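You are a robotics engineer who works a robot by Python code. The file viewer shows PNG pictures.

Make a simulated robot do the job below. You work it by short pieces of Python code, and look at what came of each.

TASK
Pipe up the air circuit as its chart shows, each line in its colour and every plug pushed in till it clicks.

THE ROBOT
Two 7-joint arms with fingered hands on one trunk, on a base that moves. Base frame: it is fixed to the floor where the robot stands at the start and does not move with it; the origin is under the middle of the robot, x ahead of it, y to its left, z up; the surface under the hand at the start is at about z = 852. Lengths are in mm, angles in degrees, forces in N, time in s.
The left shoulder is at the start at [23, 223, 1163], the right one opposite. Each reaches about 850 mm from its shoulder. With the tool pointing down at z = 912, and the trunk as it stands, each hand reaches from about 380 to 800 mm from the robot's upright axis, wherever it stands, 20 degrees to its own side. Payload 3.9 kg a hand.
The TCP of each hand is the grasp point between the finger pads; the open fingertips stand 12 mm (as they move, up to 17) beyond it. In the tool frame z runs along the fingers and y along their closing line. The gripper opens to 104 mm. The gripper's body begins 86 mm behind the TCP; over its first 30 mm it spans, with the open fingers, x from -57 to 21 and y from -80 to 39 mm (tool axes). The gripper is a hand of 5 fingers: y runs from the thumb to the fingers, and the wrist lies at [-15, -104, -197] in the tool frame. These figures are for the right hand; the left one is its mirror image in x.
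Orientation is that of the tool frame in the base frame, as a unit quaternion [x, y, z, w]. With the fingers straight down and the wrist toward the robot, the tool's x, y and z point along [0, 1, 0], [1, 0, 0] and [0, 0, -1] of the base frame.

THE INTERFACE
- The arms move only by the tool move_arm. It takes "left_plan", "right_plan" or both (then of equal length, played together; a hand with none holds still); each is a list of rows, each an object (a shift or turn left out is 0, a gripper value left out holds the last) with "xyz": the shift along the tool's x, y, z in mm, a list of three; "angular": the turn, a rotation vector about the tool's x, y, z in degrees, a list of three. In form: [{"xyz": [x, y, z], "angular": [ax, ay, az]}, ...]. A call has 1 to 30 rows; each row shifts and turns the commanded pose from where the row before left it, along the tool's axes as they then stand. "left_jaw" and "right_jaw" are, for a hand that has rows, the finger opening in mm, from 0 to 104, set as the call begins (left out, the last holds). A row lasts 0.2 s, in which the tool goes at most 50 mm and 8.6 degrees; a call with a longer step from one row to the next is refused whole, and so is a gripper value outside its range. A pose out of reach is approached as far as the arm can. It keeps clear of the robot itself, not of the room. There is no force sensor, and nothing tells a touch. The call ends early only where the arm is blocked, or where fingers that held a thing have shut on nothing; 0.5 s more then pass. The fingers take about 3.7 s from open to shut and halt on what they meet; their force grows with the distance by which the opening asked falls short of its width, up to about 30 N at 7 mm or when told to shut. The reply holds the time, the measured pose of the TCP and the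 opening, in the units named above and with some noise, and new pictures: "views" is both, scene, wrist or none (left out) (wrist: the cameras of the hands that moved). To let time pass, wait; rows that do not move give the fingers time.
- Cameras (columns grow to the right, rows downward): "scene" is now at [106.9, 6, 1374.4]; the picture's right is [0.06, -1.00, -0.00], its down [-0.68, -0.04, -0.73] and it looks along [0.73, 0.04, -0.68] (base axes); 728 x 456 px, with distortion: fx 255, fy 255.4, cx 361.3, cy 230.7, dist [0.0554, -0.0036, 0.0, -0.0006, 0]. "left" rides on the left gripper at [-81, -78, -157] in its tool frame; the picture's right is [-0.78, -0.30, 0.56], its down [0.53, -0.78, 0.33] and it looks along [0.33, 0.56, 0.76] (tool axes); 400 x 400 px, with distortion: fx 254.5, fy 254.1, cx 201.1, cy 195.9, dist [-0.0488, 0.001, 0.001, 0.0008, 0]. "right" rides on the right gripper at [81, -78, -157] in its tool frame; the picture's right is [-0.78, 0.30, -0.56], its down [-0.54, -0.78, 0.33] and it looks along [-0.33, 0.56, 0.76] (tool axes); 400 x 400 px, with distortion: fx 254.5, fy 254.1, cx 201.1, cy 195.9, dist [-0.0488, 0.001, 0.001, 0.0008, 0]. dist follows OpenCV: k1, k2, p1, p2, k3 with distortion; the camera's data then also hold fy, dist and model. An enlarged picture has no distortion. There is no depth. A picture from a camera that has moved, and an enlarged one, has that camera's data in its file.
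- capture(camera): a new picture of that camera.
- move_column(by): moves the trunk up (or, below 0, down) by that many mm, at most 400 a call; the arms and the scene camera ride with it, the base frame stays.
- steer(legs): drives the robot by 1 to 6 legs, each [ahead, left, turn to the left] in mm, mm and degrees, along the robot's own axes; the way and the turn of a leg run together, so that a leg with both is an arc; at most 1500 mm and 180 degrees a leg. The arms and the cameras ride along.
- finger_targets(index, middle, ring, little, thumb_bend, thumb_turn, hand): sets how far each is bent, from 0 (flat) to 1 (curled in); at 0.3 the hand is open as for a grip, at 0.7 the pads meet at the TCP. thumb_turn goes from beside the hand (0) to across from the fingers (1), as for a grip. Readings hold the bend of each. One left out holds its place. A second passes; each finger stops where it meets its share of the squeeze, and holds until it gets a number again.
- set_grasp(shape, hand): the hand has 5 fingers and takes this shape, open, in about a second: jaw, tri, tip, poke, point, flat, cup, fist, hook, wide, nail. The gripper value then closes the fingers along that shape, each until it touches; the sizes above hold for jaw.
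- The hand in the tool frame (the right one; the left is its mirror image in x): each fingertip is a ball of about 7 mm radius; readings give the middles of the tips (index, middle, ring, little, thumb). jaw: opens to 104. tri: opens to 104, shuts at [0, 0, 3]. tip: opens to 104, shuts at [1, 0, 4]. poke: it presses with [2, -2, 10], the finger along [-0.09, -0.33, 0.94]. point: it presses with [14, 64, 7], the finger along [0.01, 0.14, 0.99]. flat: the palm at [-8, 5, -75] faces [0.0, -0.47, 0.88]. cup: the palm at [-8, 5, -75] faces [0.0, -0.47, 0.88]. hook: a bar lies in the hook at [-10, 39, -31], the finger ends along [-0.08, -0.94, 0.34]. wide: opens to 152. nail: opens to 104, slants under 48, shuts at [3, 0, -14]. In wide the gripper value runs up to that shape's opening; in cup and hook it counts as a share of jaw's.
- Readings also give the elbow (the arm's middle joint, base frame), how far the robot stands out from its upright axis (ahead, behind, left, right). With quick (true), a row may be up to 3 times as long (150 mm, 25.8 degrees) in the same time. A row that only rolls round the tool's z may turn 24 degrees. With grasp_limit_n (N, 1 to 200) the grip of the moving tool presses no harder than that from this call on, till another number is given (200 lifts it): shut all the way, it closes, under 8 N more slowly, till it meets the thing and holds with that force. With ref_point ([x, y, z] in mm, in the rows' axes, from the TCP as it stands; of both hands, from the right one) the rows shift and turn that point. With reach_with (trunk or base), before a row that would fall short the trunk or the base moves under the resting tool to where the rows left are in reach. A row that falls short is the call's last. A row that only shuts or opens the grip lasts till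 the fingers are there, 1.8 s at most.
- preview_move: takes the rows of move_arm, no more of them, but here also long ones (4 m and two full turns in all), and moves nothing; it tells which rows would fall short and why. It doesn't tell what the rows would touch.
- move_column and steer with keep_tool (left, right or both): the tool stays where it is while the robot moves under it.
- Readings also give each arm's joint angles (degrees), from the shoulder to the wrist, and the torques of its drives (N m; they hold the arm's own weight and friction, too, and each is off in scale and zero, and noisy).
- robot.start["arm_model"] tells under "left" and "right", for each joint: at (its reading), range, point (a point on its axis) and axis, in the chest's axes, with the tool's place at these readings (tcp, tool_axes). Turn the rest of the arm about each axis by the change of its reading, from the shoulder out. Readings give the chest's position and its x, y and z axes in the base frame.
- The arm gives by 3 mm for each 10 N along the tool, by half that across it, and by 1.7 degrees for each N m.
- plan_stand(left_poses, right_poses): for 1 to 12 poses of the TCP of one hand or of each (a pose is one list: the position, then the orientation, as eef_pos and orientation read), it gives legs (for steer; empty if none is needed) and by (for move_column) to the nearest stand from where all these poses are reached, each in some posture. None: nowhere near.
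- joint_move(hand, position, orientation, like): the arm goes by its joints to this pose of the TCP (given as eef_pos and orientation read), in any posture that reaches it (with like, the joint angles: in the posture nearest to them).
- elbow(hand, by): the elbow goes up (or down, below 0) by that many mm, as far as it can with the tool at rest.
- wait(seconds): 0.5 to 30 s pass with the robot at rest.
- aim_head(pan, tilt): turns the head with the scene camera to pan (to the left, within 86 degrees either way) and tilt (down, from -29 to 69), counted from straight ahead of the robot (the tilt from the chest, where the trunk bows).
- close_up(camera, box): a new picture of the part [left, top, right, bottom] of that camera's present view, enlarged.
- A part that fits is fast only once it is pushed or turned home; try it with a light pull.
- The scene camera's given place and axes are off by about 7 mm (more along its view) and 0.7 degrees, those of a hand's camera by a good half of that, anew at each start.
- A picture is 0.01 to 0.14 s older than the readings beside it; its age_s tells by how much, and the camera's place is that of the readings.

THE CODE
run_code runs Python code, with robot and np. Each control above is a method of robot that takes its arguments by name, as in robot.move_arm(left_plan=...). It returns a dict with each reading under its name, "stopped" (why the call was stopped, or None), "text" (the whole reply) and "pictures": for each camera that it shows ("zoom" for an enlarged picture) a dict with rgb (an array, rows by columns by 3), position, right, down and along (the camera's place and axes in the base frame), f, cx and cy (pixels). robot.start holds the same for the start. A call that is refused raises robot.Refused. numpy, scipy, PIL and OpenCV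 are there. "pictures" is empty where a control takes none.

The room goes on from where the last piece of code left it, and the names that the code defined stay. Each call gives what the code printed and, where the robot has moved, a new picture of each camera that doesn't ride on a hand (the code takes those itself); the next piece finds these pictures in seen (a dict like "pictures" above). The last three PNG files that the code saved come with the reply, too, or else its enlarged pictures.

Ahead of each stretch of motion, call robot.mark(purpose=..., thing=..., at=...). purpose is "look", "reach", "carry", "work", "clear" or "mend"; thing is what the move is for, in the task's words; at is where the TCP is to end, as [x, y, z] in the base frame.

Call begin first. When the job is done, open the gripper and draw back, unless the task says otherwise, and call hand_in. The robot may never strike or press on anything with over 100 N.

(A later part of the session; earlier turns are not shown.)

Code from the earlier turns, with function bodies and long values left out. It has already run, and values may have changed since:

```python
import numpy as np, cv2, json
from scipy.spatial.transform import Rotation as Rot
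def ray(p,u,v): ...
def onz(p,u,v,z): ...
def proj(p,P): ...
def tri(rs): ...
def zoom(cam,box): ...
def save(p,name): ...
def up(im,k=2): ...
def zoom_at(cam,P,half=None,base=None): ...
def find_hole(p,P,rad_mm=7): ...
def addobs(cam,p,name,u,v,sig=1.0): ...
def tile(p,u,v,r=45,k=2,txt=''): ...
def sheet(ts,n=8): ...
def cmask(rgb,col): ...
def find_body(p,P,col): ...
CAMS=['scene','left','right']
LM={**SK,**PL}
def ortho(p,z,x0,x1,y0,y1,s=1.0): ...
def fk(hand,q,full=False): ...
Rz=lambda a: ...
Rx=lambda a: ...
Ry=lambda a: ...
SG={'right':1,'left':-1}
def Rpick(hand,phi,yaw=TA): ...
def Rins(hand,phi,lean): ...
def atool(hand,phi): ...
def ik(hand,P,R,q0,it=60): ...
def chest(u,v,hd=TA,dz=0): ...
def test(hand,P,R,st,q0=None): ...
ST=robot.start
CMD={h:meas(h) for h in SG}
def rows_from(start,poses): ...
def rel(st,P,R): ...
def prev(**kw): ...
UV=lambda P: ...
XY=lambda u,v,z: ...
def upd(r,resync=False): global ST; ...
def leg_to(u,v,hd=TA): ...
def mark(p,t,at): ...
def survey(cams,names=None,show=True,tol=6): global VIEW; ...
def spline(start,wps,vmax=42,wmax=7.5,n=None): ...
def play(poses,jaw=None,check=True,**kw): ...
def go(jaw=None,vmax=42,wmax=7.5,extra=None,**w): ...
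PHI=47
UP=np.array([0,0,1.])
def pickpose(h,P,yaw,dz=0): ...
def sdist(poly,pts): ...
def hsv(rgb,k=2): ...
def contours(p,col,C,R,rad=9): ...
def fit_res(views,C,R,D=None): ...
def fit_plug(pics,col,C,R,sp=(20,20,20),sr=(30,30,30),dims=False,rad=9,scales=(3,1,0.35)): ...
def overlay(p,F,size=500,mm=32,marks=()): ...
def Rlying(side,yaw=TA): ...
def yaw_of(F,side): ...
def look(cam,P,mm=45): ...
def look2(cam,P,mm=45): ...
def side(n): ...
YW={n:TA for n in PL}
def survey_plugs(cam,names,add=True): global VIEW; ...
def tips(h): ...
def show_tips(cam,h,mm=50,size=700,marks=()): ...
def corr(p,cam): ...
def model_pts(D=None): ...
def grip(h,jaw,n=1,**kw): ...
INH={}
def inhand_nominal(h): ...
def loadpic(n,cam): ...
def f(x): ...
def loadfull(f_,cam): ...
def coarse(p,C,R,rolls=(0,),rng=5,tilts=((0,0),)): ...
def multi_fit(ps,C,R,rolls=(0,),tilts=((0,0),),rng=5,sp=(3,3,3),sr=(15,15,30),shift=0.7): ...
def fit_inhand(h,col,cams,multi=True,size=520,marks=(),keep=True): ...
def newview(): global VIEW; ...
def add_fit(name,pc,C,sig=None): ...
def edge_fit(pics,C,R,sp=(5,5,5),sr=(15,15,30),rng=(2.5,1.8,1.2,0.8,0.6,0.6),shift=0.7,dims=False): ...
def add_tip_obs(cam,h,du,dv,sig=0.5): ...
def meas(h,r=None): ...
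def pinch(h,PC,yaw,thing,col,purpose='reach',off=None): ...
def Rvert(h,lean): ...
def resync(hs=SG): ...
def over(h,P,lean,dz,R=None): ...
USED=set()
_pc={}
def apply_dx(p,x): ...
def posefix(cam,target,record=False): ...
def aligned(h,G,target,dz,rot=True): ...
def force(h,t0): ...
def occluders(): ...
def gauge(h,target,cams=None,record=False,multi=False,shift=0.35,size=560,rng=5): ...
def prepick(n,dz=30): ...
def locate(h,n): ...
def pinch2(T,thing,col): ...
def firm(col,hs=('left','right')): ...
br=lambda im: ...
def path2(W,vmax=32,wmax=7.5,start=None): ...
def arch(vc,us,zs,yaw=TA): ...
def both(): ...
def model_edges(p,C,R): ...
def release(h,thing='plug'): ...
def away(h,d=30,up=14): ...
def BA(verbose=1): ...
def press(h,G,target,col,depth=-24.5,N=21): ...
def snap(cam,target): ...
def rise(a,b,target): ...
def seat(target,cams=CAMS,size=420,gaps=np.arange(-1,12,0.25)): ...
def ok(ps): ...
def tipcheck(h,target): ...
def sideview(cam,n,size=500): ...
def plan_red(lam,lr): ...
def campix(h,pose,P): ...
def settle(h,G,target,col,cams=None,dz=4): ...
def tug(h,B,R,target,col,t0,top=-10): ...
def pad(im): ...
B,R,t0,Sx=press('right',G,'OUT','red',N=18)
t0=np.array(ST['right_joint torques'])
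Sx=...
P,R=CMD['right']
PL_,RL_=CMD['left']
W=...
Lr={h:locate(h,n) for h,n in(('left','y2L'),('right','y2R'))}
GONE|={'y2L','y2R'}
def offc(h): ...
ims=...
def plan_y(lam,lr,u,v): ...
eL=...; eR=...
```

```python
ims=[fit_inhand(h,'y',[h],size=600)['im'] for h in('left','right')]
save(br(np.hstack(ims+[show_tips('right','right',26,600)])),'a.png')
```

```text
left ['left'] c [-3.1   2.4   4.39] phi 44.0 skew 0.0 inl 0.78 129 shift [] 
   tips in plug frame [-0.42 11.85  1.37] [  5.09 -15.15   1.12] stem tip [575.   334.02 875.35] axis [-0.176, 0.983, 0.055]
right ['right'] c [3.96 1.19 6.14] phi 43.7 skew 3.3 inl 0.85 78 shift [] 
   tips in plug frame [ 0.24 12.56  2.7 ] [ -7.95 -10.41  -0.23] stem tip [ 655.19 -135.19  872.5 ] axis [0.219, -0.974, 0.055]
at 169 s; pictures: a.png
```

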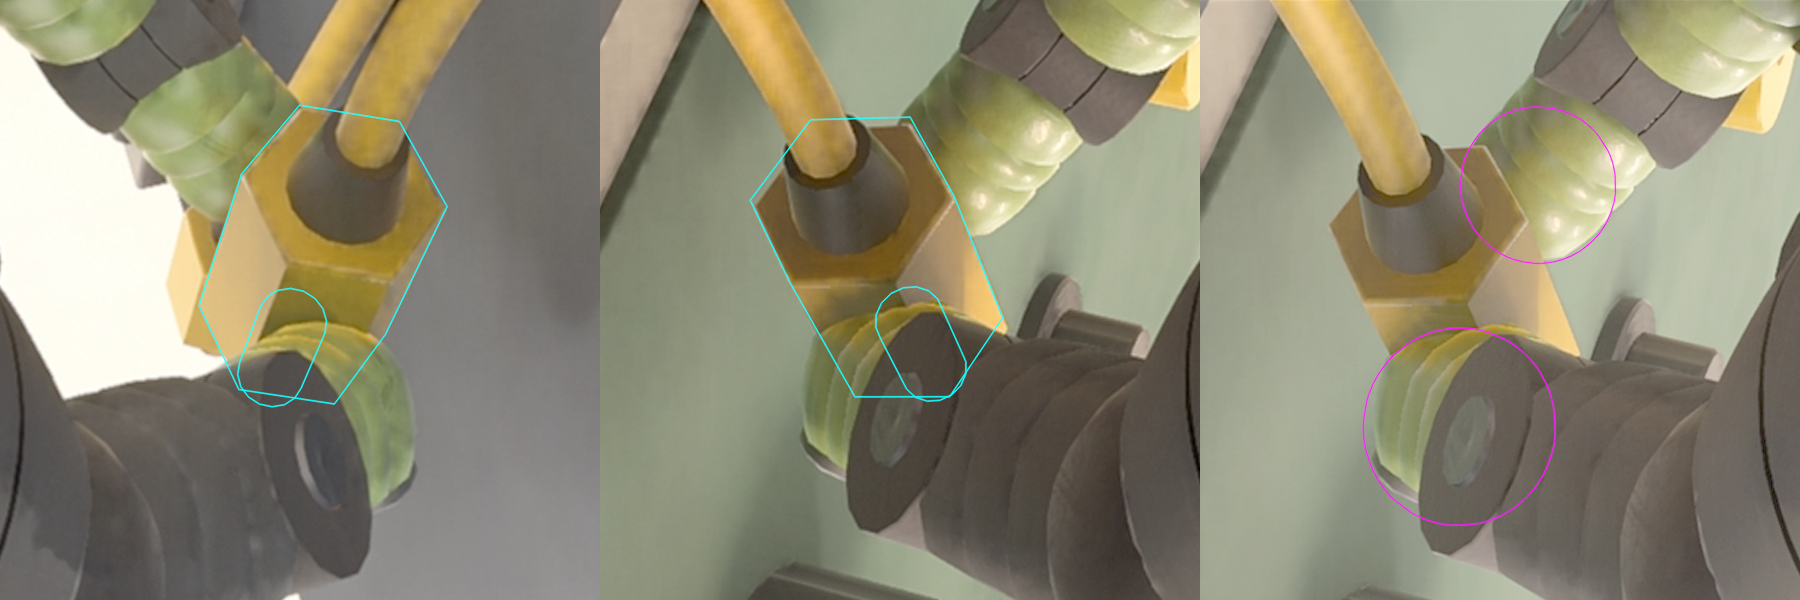

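```python
mark('mend','plugs of the first yellow line',CMD['right'][0]-17*UP)
go(right=[(CMD['right'][0]-UP*12.5,CMD['right'][1])],left=[(CMD['left'][0]-UP*14,CMD['left'][1])],vmax=8)
Cs={h:meas(h)[0]+meas(h)[1]@INH[h][0] for h in SG}
play({h:[CMD[h]] for h in SG},{h:27 for h in SG},check=False)
T={};ims=[]
for h,n in(('left','y2L'),('right','y2R')):
    C0_=np.r_[Cs[h][:2],859.6];p=look(h,C0_,34);p['occ']=occluders();F=multi_fit([p],C0_,Rlying(n[-1],YW[n]),tilts=[(i,0) for i in(-4,-2,0,2,4)],rng=7,sr=(10,1,1))
    d=F['C']-p['position'];d/=np.linalg.norm(d);a=F['R'][:,2];C=F['C']-(meas(h)[0]-CMD[h][0]);C=C+d*((Lr[h][0]-C)@a)/(d@a)*0.7
    print(n,UV(C-Lr[h][0]),yaw_of(F,n[-1]),F['inl']);T[h]=(C,yaw_of(F,n[-1]));ims.append(overlay(p,F,500))
save(br(np.hstack(ims)),'a.png')
```

```text
t=170.2 right at [ 648.08 -109.03  865.4 ] err [ 0.7  -1.02  0.42] rot [ 0.12  0.02 -0.01] w=9.4 tips [1.2, 13.2, 3.8] [0.5, -11.1, 3.2]
t=170.2 left at [578.06 307.42 864.97] err [ 0.4  -0.24  1.49] rot [ 0.26 -0.11 -0.11] w=11.8 tips [0.8, 13.0, 3.5] [-0.2, -13.3, 3.0]
t=171.9 right at [ 648.04 -108.84  864.95] err [ 0.66 -0.82 -0.04] rot [0.14 0.07 0.03] w=28.3 tips [0.2, 20.7, 3.5] [0.7, -20.2, 3.0]
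t=171.9 left at [578.08 307.39 864.97] err [ 0.42 -0.27  1.48] rot [ 0.23 -0.11 -0.11] w=25.7 tips [0.1, 21.2, 4.1] [0.1, -21.2, 2.3]
y2L [ 3.43 -0.19 -0.03] 9.33215786484789 0.8666666666666667
y2R [ 4.27  0.8  -0.82] 10.635152449668665 0.8313253012048193
at 172 s; pictures: scene, a.png
```

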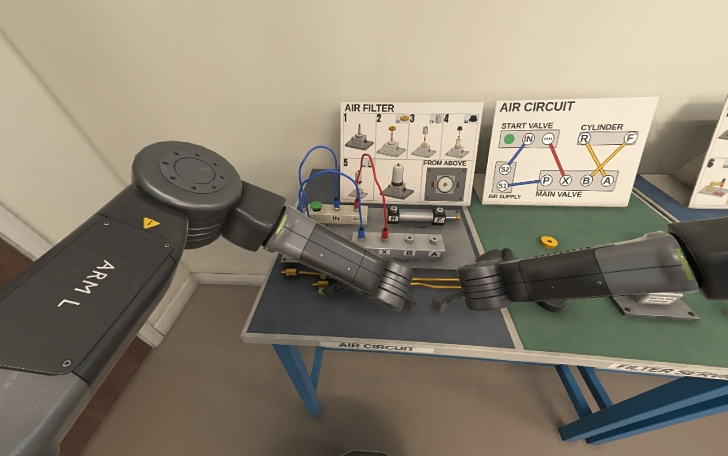

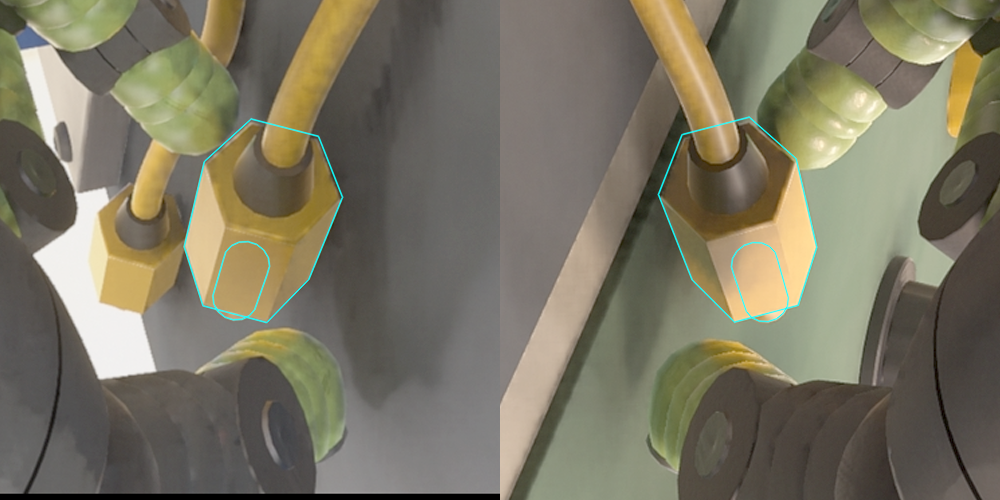

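```python
ims=pinch2({h:(C+XY(-4.9,0,0),y) for h,(C,y) in T.items()},'plugs of the first yellow line','y')
print([offc(h) for h in SG])
save(br(np.hstack(ims)),'a.png')
```

```text
t=172.8 left at [576.48 308.28 862.28] err [0.29 0.99 1.79] rot [ 0.37 -0.04  0.01] w=25.6 tips [0.1, 21.2, 4.1] [0.1, -21.2, 2.3]
t=172.8 right at [ 646.3  -108.47  861.9 ] err [-0.3  -1.17  1.42] rot [ 0.17 -0.09 -0.08] w=26.9 tips [0.2, 20.7, 3.5] [-0.6, -21.3, 2.9]
t=174.3 left at [576.02 308.43 862.51] err [-0.17  1.13  2.02] rot [ 0.33 -0.02 -0.  ] w=12.6 tips [0.1, 12.9, 4.3] [0.1, -15.1, 3.2]
t=174.3 right at [ 648.25 -107.83  863.28] err [ 1.64 -0.53  2.79] rot [ 0.22 -0.37  0.07] w=8.6 tips [-0.2, 13.9, 4.7] [0.1, -13.0, 3.0]
t=175.4 left at [576.81 307.55 870.58] err [0.63 0.25 2.1 ] rot [ 0.35 -0.   -0.01] w=12.3 tips [0.1, 12.9, 4.3] [0.1, -15.1, 3.2]
t=175.4 right at [ 647.07 -108.95  868.15] err [ 0.47 -1.65 -0.34] rot [0.22 0.22 0.01] w=9.0 tips [1.9, 13.4, 5.5] [-0.4, -16.0, 2.9]
left ['left'] c [-1.71  1.63  2.73] phi 46.0 skew -1.7 inl 0.89 133 shift [] 
   tips in plug frame [-0.41 11.33  2.05] [  1.89 -16.59   2.1 ] stem tip [573.38 333.76 868.06] axis [-0.192, 0.981, 0.023]
right ['right'] c [2.04 0.43 4.12] phi 46.8 skew 0.5 inl 0.77 131 shift [] 
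   tips in plug frame [ 2.04 12.83  1.21] [ -4.14 -16.12   0.64] stem tip [ 652.72 -135.57  863.81] axis [0.193, -0.981, -0.001]
[np.float64(-1.0472208855931322), np.float64(0.739973131366404)]
at 175 s; pictures: scene, a.png
```

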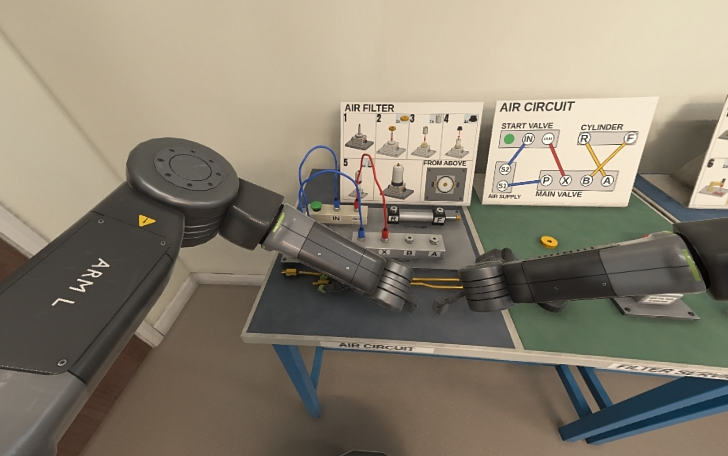

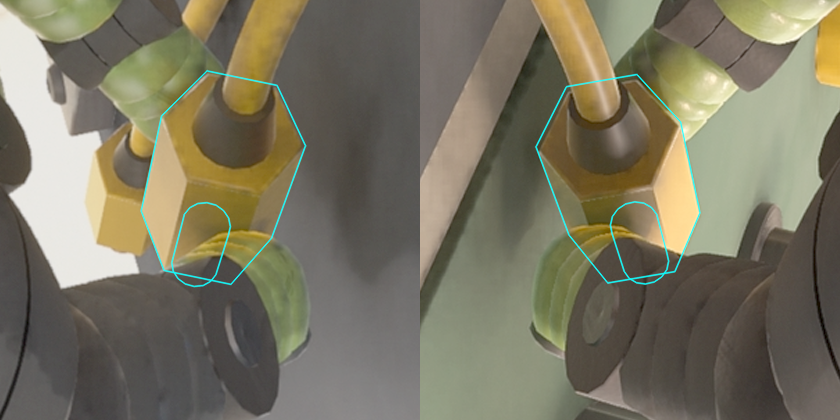

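```python
mark('carry','first yellow line',CMD['right'][0]+9*UP)
ims=firm('y');print([offc(h) for h in SG])
save(br(np.hstack(ims)),'a.png')
```

```text
t=176.6 left at [576.69 306.27 877.98] err [ 0.51 -1.02  0.49] rot [ 0.3  -0.1  -0.04] w=10.3 tips [0.1, 12.9, 4.3] [-0.2, -13.7, 2.7]
t=176.6 right at [ 647.18 -109.11  876.45] err [ 0.58 -1.82 -1.03] rot [ 0.38  0.05 -0.05] w=7.4 tips [-0.7, 13.0, 5.3] [0.3, -12.9, 2.5]
left ['left'] c [-1.51  2.03  3.29] phi 45.7 skew -1.5 inl 0.9 124 shift [] 
   tips in plug frame [-0.31 10.93  1.55] [  2.45 -15.57   0.92] stem tip [573.66 333.11 875.36] axis [-0.188, 0.982, 0.028]
right ['right'] c [2.5  0.79 5.16] phi 46.0 skew -1.5 inl 0.8 106 shift [] 
   tips in plug frame [ 0.61 12.45  2.  ] [ -6.42 -12.57  -0.03] stem tip [ 652.38 -136.25  871.38] axis [0.158, -0.987, 0.011]
[np.float64(-2.9043200424455637), np.float64(1.0693681513406594)]
at 177 s; pictures: scene, a.png
```

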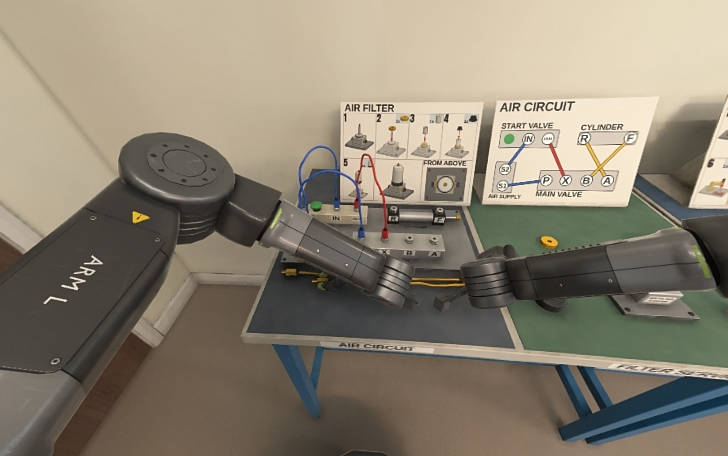

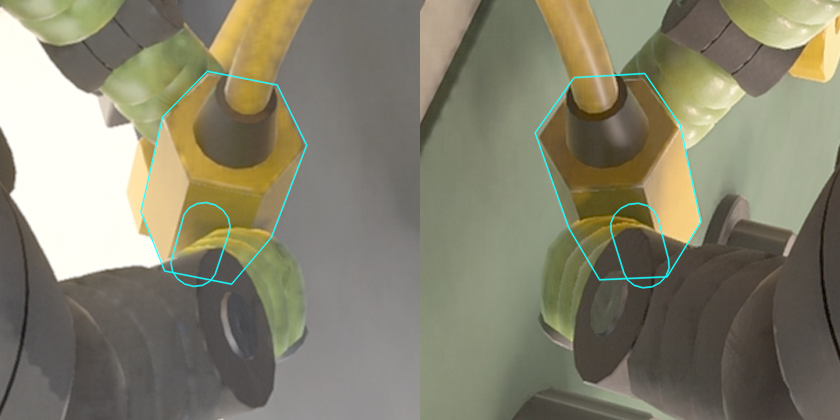

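```python
ps,eL,eR=plan_y(42,-3,705,-200)
mark('carry','yellow plug to A',eL[0])
play(ps)
both()
F=fit_inhand('right','y',['right'],size=560)
G=gauge('left','A',cams=['right','left'],multi=True);save(np.hstack([G['im'],F['im']]),'a.png')
```

```text
t=182.1 right at [ 724.3  -125.38  943.26] err [ 1.24 -0.4   1.15] rot [ 0.35  0.03 -0.09] w=7.4 tips [-0.7, 13.0, 5.3] [-1.2, -13.2, 2.1]
t=182.1 left at [726.01  58.93 943.25] err [0.77 0.95 0.82] rot [ 0.15 -0.06  0.17] w=11.2 tips [-1.0, 12.2, 3.6] [-0.7, -12.9, 3.8]
right ['right'] c [1.52 1.02 5.49] phi 46.4 skew 0.4 inl 0.92 110 shift [] 
   tips in plug frame [ 0.61 12.08  1.48] [ -6.97 -13.12  -0.68] stem tip [ 725.38 -119.86  914.84] axis [0.031, 0.019, -0.999]
   right fix [ 0.26 -0.85 -0.65 -0.05 -0.02 -0.01] {'A': 0.01, 'R': 0.04, 'F': 0.08}
   left fix [ 0.42 -1.17 -0.3  -0.03 -0.   -0.05] {'R': 0.12, 'F': 0.05}
left->A: tip off (u,v,z) [ 2.97 -1.16  9.24] tilt [-0.42  2.31] inl [0.94, 0.94, 0.94, 0.94] shift [0.24 0.36] c [-3.81  1.65  6.37]
at 182 s; pictures: scene, b.png, a.png
```

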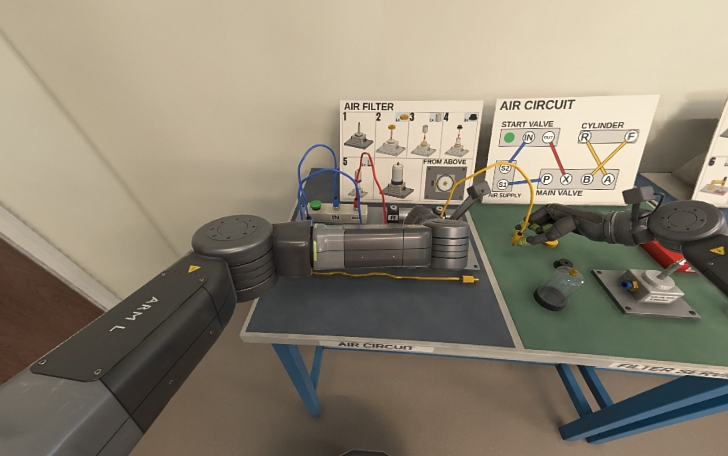

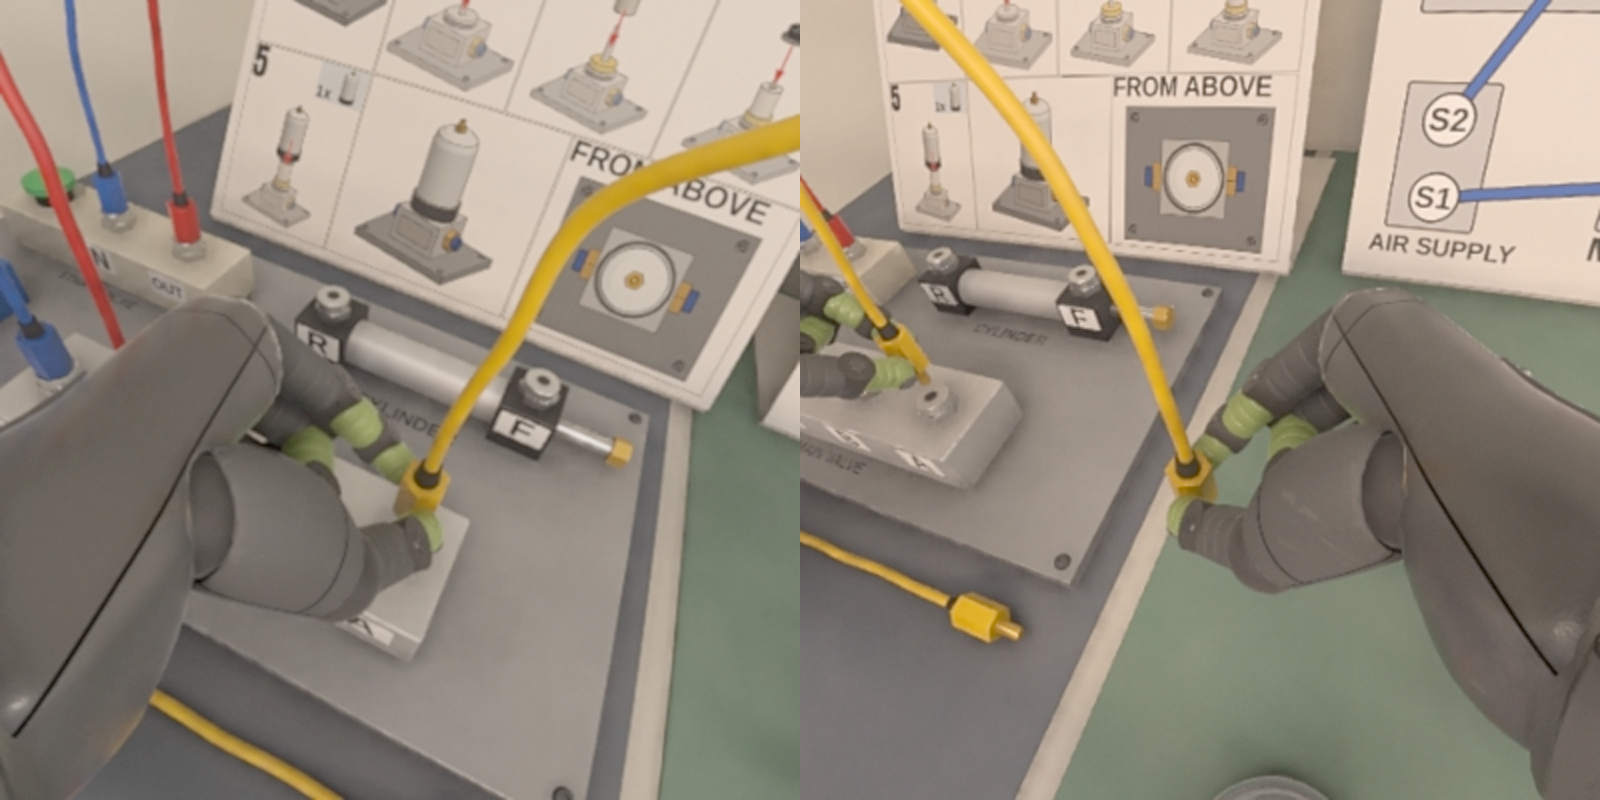

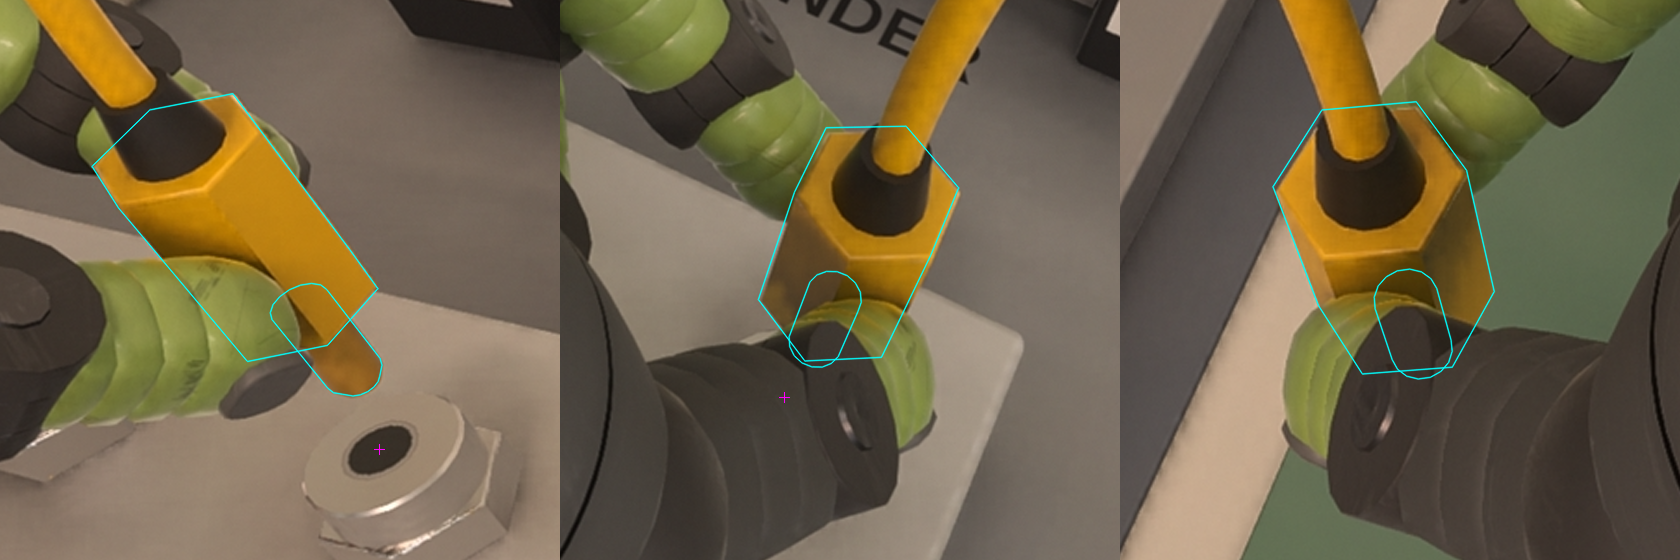

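```python
def press(h,G,target,col,depth=-25,N=19,comp=3.0,cams=CAMS):
    B,R=aligned(h,G,target,0);USED.add(target);z0=G['off'][2];y=R[:,1]*[1,1,0]
    mark('work',f'{col} plug into {target}',B+UP*-13)
    pre=spline(CMD[h],[(B+UP*min(3,z0-1),R)],n=2) if z0>5.5 else []
    play({h:pre+[(B+UP*z,R) for z in (0.8,-3,-6,-8)]})
    play({h:[(B+UP*(-8+(depth+8)*k)-y*comp*k,R) for k in (0.1,0.3,0.6,0.85,1)]},{h:0},grasp_limit_n=N)
    return B,R,np.array(ST[h+'_joint torques']),seat(target,cams)
def tug(h,B,R,target,col,t0,top=-10.5,cams=CAMS):
    mark('work',f'light pull on the {col} plug in {target}',B+UP*-13);d=(CMD[h][0]-B)*[1,1,0]
    play({h:[(B+UP*z+d*k,R) for z,k in ((-20,.65),(-15,.3),(top-1.3,.1),(top,0))]})
    print('force change',1000*force(h,t0));return seat(target,cams)
HC=['right','left']
G=settle('left',G,'A','yellow',HC);ims=[pad(G['im'])];save(ims[0],'a.png')
assert G['inl']>0.65 and np.linalg.norm(G['off'][:2])<2
B,R,t0,Sx=press('left',G,'A','yellow',cams=HC);ims.append(Sx['im'])
if Sx['gap']<1 and Sx['inl']>0.55:
    Sx=tug('left',B,R,'A','yellow',t0,cams=HC);ims.append(Sx['im'])
save(np.vstack(ims),'a.png')
```

```text
t=183.1 left at [721.31  59.26 938.39] err [-0.53 -0.59  1.39] rot [0.13 0.   0.17] w=11.2 tips [-1.0, 12.2, 3.6] [-0.7, -12.9, 3.8]
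   right fix [ 0.49 -0.63 -0.5  -0.05 -0.   -0.04] {'R': 0.06, 'F': 0.03}
   left fix [ 0.85 -0.33 -0.53 -0.02 -0.01 -0.02] {'R': 0.2, 'F': 0.11}
left->A: tip off (u,v,z) [-0.78 -0.42  4.23] tilt [0.22 0.1 ] inl [0.82, 0.82] shift [0.19 0.29] c [-3.37  2.71  6.4 ]
t=184.4 left at [723.52  60.15 926.87] err [ 0.85 -0.27  2.09] rot [ 0.19 -0.45  0.15] w=11.4 tips [-1.0, 12.2, 3.6] [-1.3, -12.9, 3.1]
t=185.8 left at [721.71  60.17 917.29] err [1.03 1.99 9.51] rot [ 0.06 -0.9  -0.02] w=10.5 tips [-1.0, 12.2, 3.6] [-1.5, -10.0, 1.8]
   right fix [ 0.09 -0.44 -0.72 -0.05  0.02 -0.02] {'R': 0.06}
   left fix [ 0.91 -0.79 -0.12 -0.03 -0.02 -0.03] {'R': 0.15, 'F': 0.05}
A: shoulder [ 0.12  0.19 -1.15] tilt [-0.6  -0.65] inl 0.86 shift [-0.61 -0.59]
t=187.1 left at [723.68  59.09 922.63] err [ 1.01 -1.33  0.35] rot [ 0.18  0.12 -0.11] w=8.4 tips [-0.8, 10.3, 4.1] [2.9, -11.5, 1.8]
force change [ -0.02  -5.64 -25.85]
   right fix [ 1.2  -1.08 -0.79 -0.07 -0.01 -0.09] {'R': 0.13}
   left fix [ 0.64 -0.48 -0.38 -0.04 -0.01 -0.  ] {'R': 0.19, 'F': 0.12}
A: shoulder [ 0.07  0.19 -0.13] tilt [2.01 0.73] inl 0.83 shift [-0.56 -0.08]
at 187 s; pictures: scene, a.png
```

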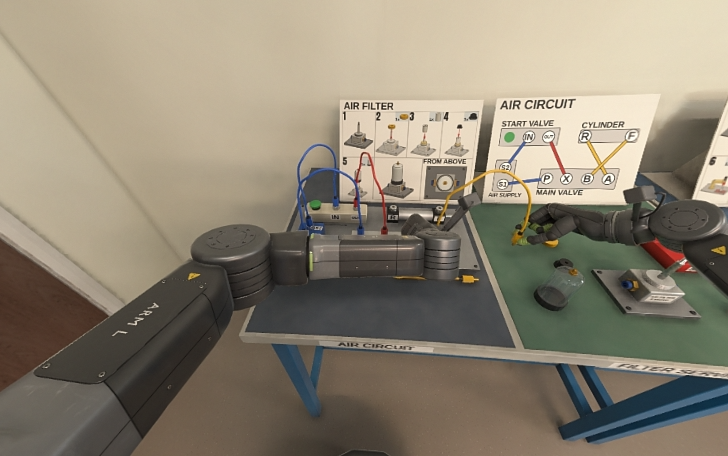

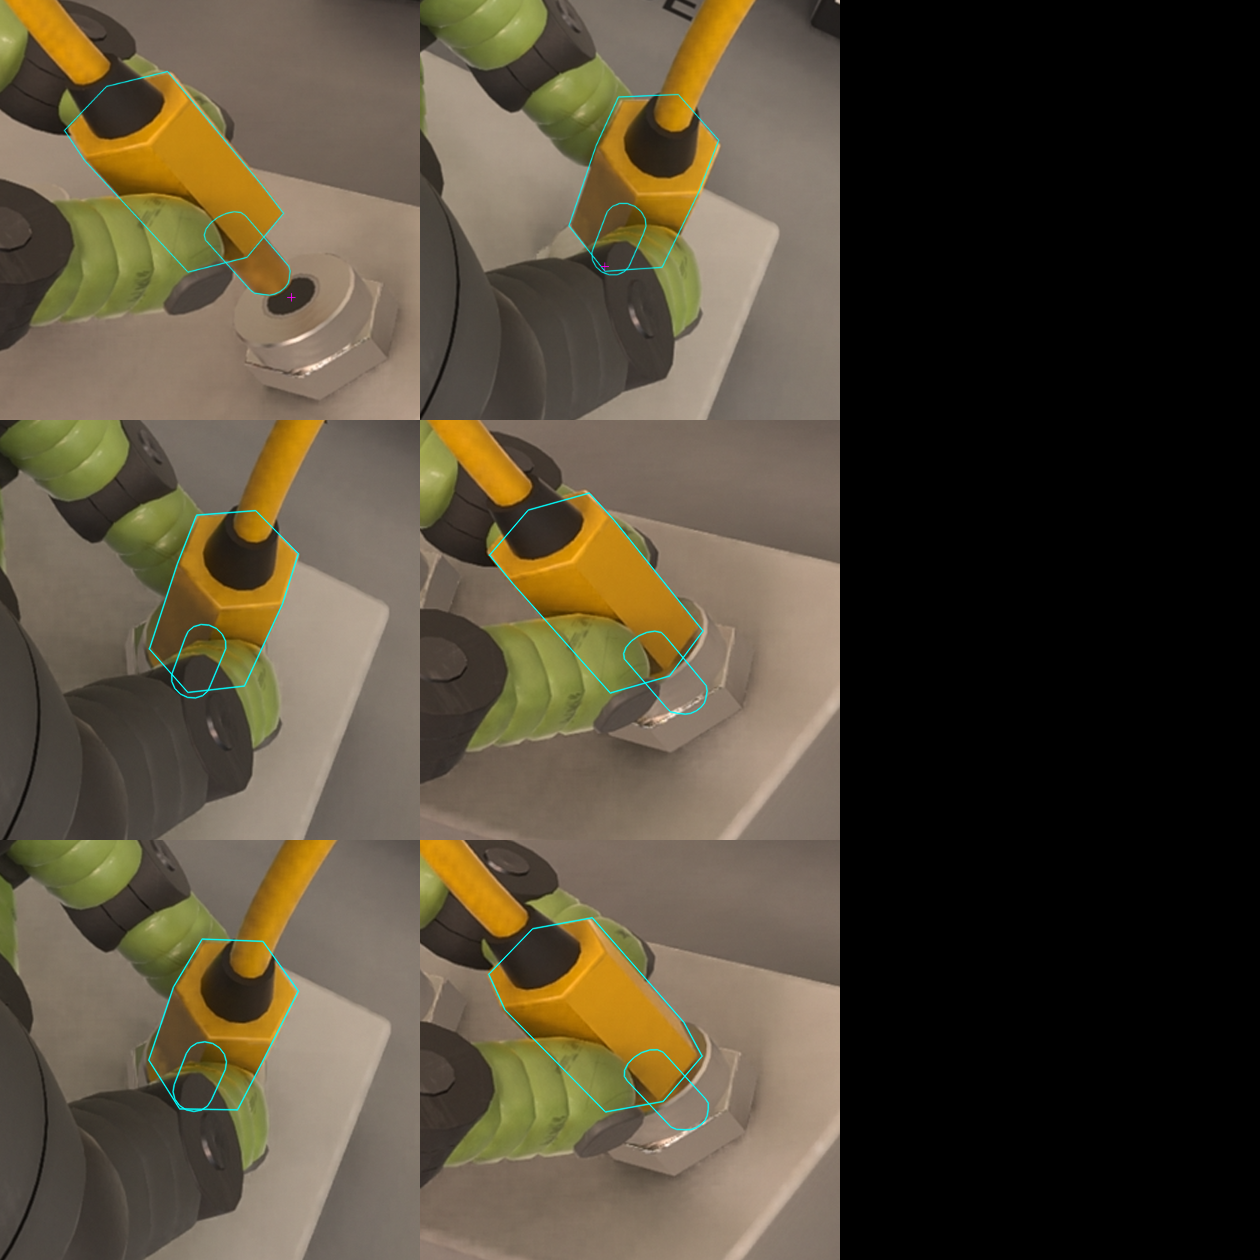

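```python
release('left','yellow plug in A')
F=fit_inhand('right','y',['right','scene'])
eL=(XY(628,320,955),Rins('left',PHI,12));eR=over('right',LM['R'],-6,9)
W=dict(left=[away('left',40,16),(XY(635,70,955),Rins('left',PHI,36)),(XY(626,270,957),Rins('left',PHI,16)),eL],
       right=[(CMD['right'][0]+XY(35,6,16),CMD['right'][1]),(XY(825,-115,965),eR[1]),(eR[0]+XY(-1,-30,14),eR[1]),eR])
ps=path2(W,36);print(ok({'right':ps['right']+[(eR[0]-UP*34,eR[1])],'left':ps['left']+[eL]}))
mark('carry','yellow plug to R',eR[0])
play(ps)
both()
G=gauge('right','R',multi=True);save(G['im'],'a.png')
```

```text
t=188.3 left at [723.34  60.75 921.38] err [0.72 0.39 2.1 ] rot [ 0.2  -0.09  0.02] w=29.4 tips [-1.4, 21.5, 3.3] [0.8, -23.0, 3.2]
right ['right', 'scene'] c [1.01 1.59 6.8 ] phi 46.0 skew -0.5 inl 0.85 268 shift [ 1.37 -0.51] 
   tips in plug frame [ 0.06 11.64  0.02] [ -6.56 -13.87  -2.05] stem tip [ 724.45 -118.48  913.65] axis [0.019, 0.01, -1.0]
right hand would fall short: row 3, 4 (row 3: joint 7 at its end (1 is at the shoulder); short by 15.0 mm and 0.0 degrees; another posture of the arm reaches the last pose; with reach_with the robot looks for a place from which the rows are in reach)
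Traceback (most recent call last):
  File "code86", line 9, in <module>
    play(ps)
    ~~~~^^^^
  File "code13", line 18, in play
    if 'every row is in reach' not in t: raise RuntimeError(t)
                                         ^^^^^^^^^^^^^^^^^^^^^
RuntimeError: right hand would fall short: row 3, 4 (row 3: joint 7 at its end (1 is at the shoulder); short by 15.0 mm and 0.0 degrees; another posture of the arm reaches the last pose; with reach_with the robot looks for a place from which the rows are in reach)
left fingertips at the last pose, as now bent (base frame): [[610.0, 392.0, 955.0], [572.0, 426.0, 990.0], [563.0, 442.0, 985.0], [559.0, 455.0, 981.0], [567.0, 379.0, 954.0]]
right fingertips at the last pose, as now bent (base frame): [[848.0, 167.0, 942.0], [843.0, 115.0, 980.0], [845.0, 98.0, 975.0], [847.0, 86.0, 970.0], [823.0, 160.0, 943.0]]
at 188 s; pictures: scene, 1905_zoom.png, 1907_zoom.png
```

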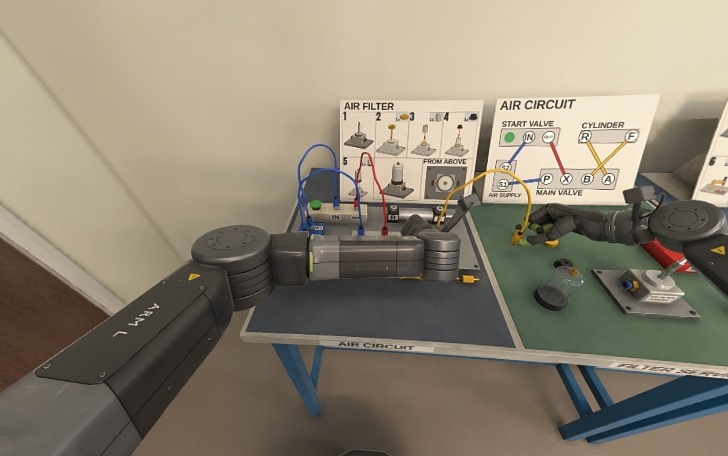

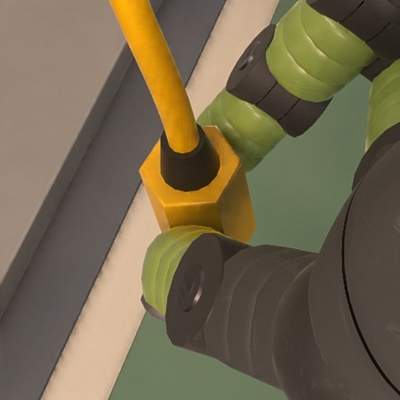

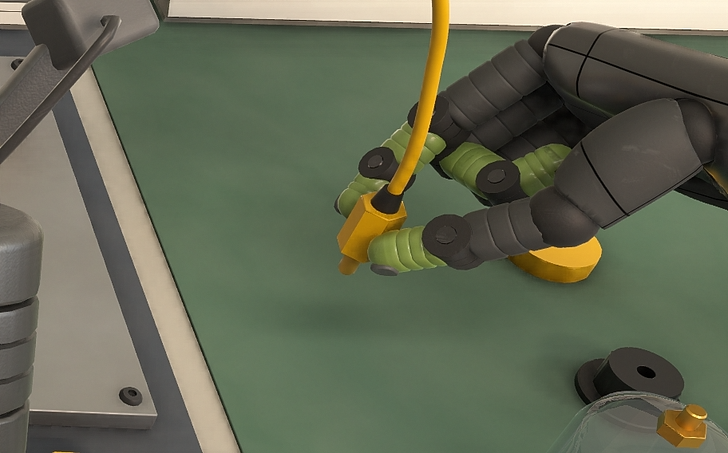

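```python
print(ST['right_joint angles'])
for l1,l2,l3 in[(4,12,-4),(6,16,0),(8,20,3)]:
    eR=over('right',LM['R'],l3,9)
    W['right']=[(CMD['right'][0]+XY(25,20,14),Rvert('right',l1)),(XY(825,-85,962),Rvert('right',l2)),(eR[0]+XY(-1,-25,12),Rvert('right',l3+2)),eR]
    ps=path2(W,36);t=ok({'right':ps['right']+[(eR[0]-UP*34,eR[1])],'left':ps['left']+[eL]});print(t[:120])
    if 'every' in t: break
mark('carry','yellow plug to R',eR[0])
play(ps)
both()
G=gauge('right','R',multi=True);save(G['im'],'a.png')
```

```text
[44.6, 58.3, -33.3, 78.4, -76.3, 54.9, -171.9]
every row is in reach
t=192.6 left at [588.88 388.11 957.77] err [ 0.8  -0.41  2.77] rot [-0.01 -0.15  0.03] w=31.8 tips [-1.4, 21.5, 3.3] [-0.2, -23.2, 2.7]
t=192.6 right at [836.8  162.44 948.02] err [-0.06 -0.09  2.74] rot [ 0.13 -0.19 -0.1 ] w=8.9 tips [-0.2, 12.5, 4.5] [-0.1, -13.3, 2.7]
   left fix [-0.03  0.88 -1.06  0.06  0.05  0.04] {'R': 0.0}
   scene fix [ 0.88 -0.26 -0.82  0.01 -0.    0.02] {'B': 0.14, 'R': 0.03, 'F': 0.84}
   right fix [0. 0. 0. 0. 0. 0.] {}
right->R: tip off (u,v,z) [-0.17 -0.52 10.38] tilt [-0.39  1.39] inl [0.88, 0.88, 0.87, 0.87] shift [-0.11  0.16 -0.98 -1.19] c [-0.7   1.54  7.06]
at 193 s; pictures: scene, b.png, a.png
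```

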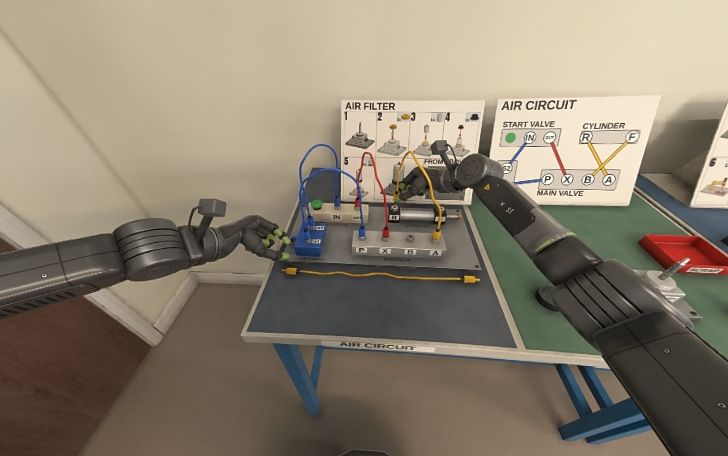

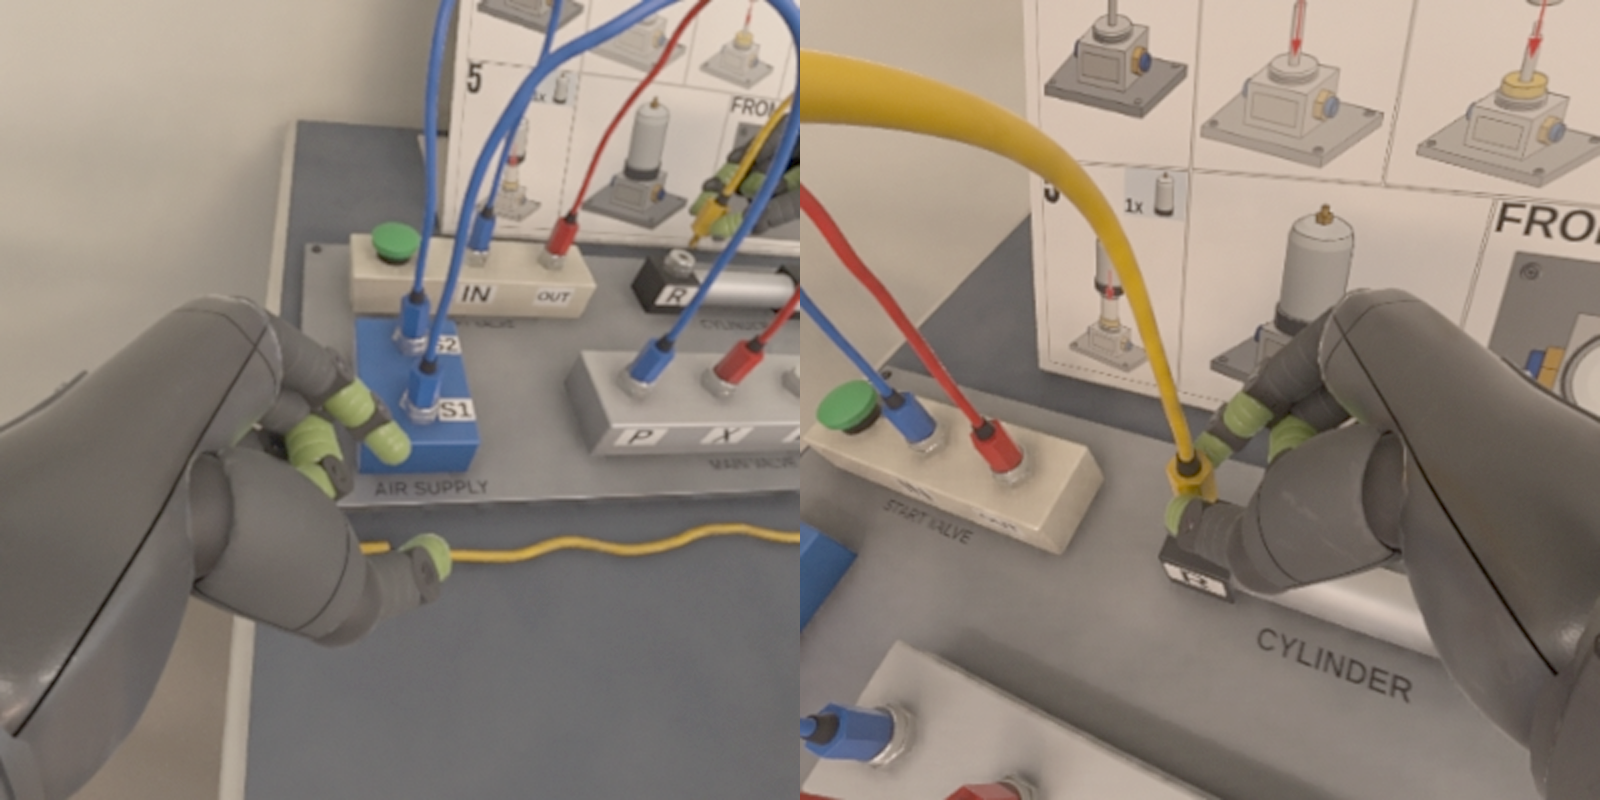

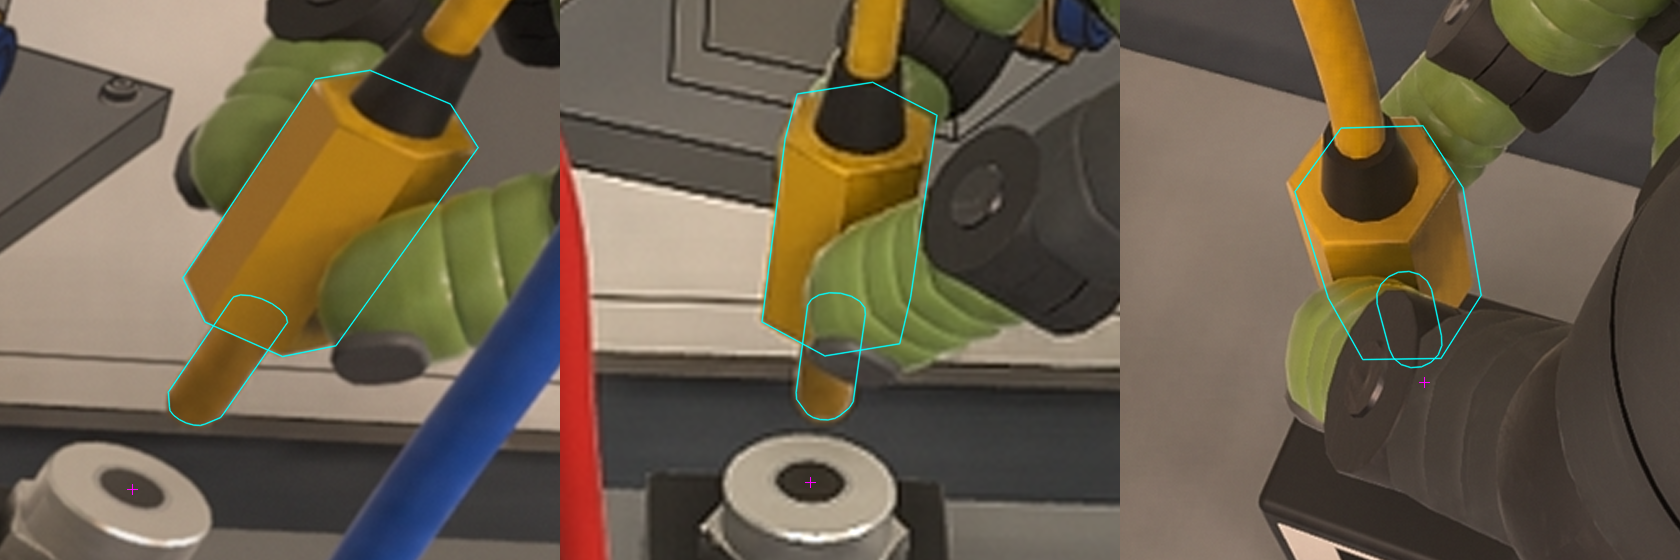

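```python
_pf=posefix;LAST={}
def posefix(cam,target,record=False):
    fresh=(cam,ST['time']) not in _pc or cam not in LAST
    x,n=_pf(cam,target,record)
    if fresh:
        b=corr(robot.capture(camera=cam)['pictures'][cam],cam);M=lambda p:np.stack([p['right'],p['down'],p['along']],1)
        if n: q=apply_dx(b,x);LAST[cam]=(q['position'],M(q))
        elif cam in LAST and np.linalg.norm(LAST[cam][0]-b['position'])<3.5:
            x,n=np.r_[LAST[cam][0]-b['position'],Rot.from_matrix(LAST[cam][1]@M(b).T).as_rotvec(degrees=True)],1;_pc[(cam,ST['time'])]=(x,n)
    return x,n
for c in('left','scene'): posefix(c,'R')
B,R,t0,Sx=press('right',G,'R','yellow',comp=3.5);ims=[Sx['im']]
if Sx['gap']<1 and Sx['inl']>0.55:
    Sx=tug('right',B,R,'R','yellow',t0);ims.append(Sx['im'])
save(np.vstack(ims),'a.png')
```

```text
t=194.3 right at [837.14 163.   931.52] err [ 0.46 -0.79  4.52] rot [ 0.02  0.11 -0.15] w=7.3 tips [0.0, 12.5, 3.8] [1.2, -12.8, 2.7]
t=195.8 right at [835.27 162.99 920.83] err [ 2.03 -0.16 10.82] rot [ 0.54 -0.49 -0.2 ] w=7.2 tips [0.9, 13.4, 4.6] [1.8, -10.7, 2.1]
   scene fix [-0.03 -0.01 -0.03 -0.    0.   -0.  ] {'B': 0.0}
   left fix [0. 0. 0. 0. 0. 0.] {}
   right fix [0. 0. 0. 0. 0. 0.] {}
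R: shoulder [ 0.71 -0.19 -0.74] tilt [-0.84  0.73] inl 0.78 shift [-0.44  0.2  -1.23 -0.2 ]
t=197.1 right at [837.21 163.87 922.46] err [ 0.53  0.08 -2.05] rot [-0.25  0.17 -0.01] w=5.8 tips [1.5, 11.6, 5.8] [-1.2, -12.4, 3.4]
force change [ -5.31  -1.27 -17.6 ]
   scene fix [-0.03 -0.04 -0.03 -0.    0.   -0.  ] {'B': 0.0}
   left fix [0. 0. 0. 0. 0. 0.] {}
   right fix [0. 0. 0. 0. 0. 0.] {}
R: shoulder [ 0.57 -0.23 -0.65] tilt [-0.01  0.42] inl 0.76 shift [-0.5   0.68 -0.96 -0.17]
at 197 s; pictures: scene, a.png
```

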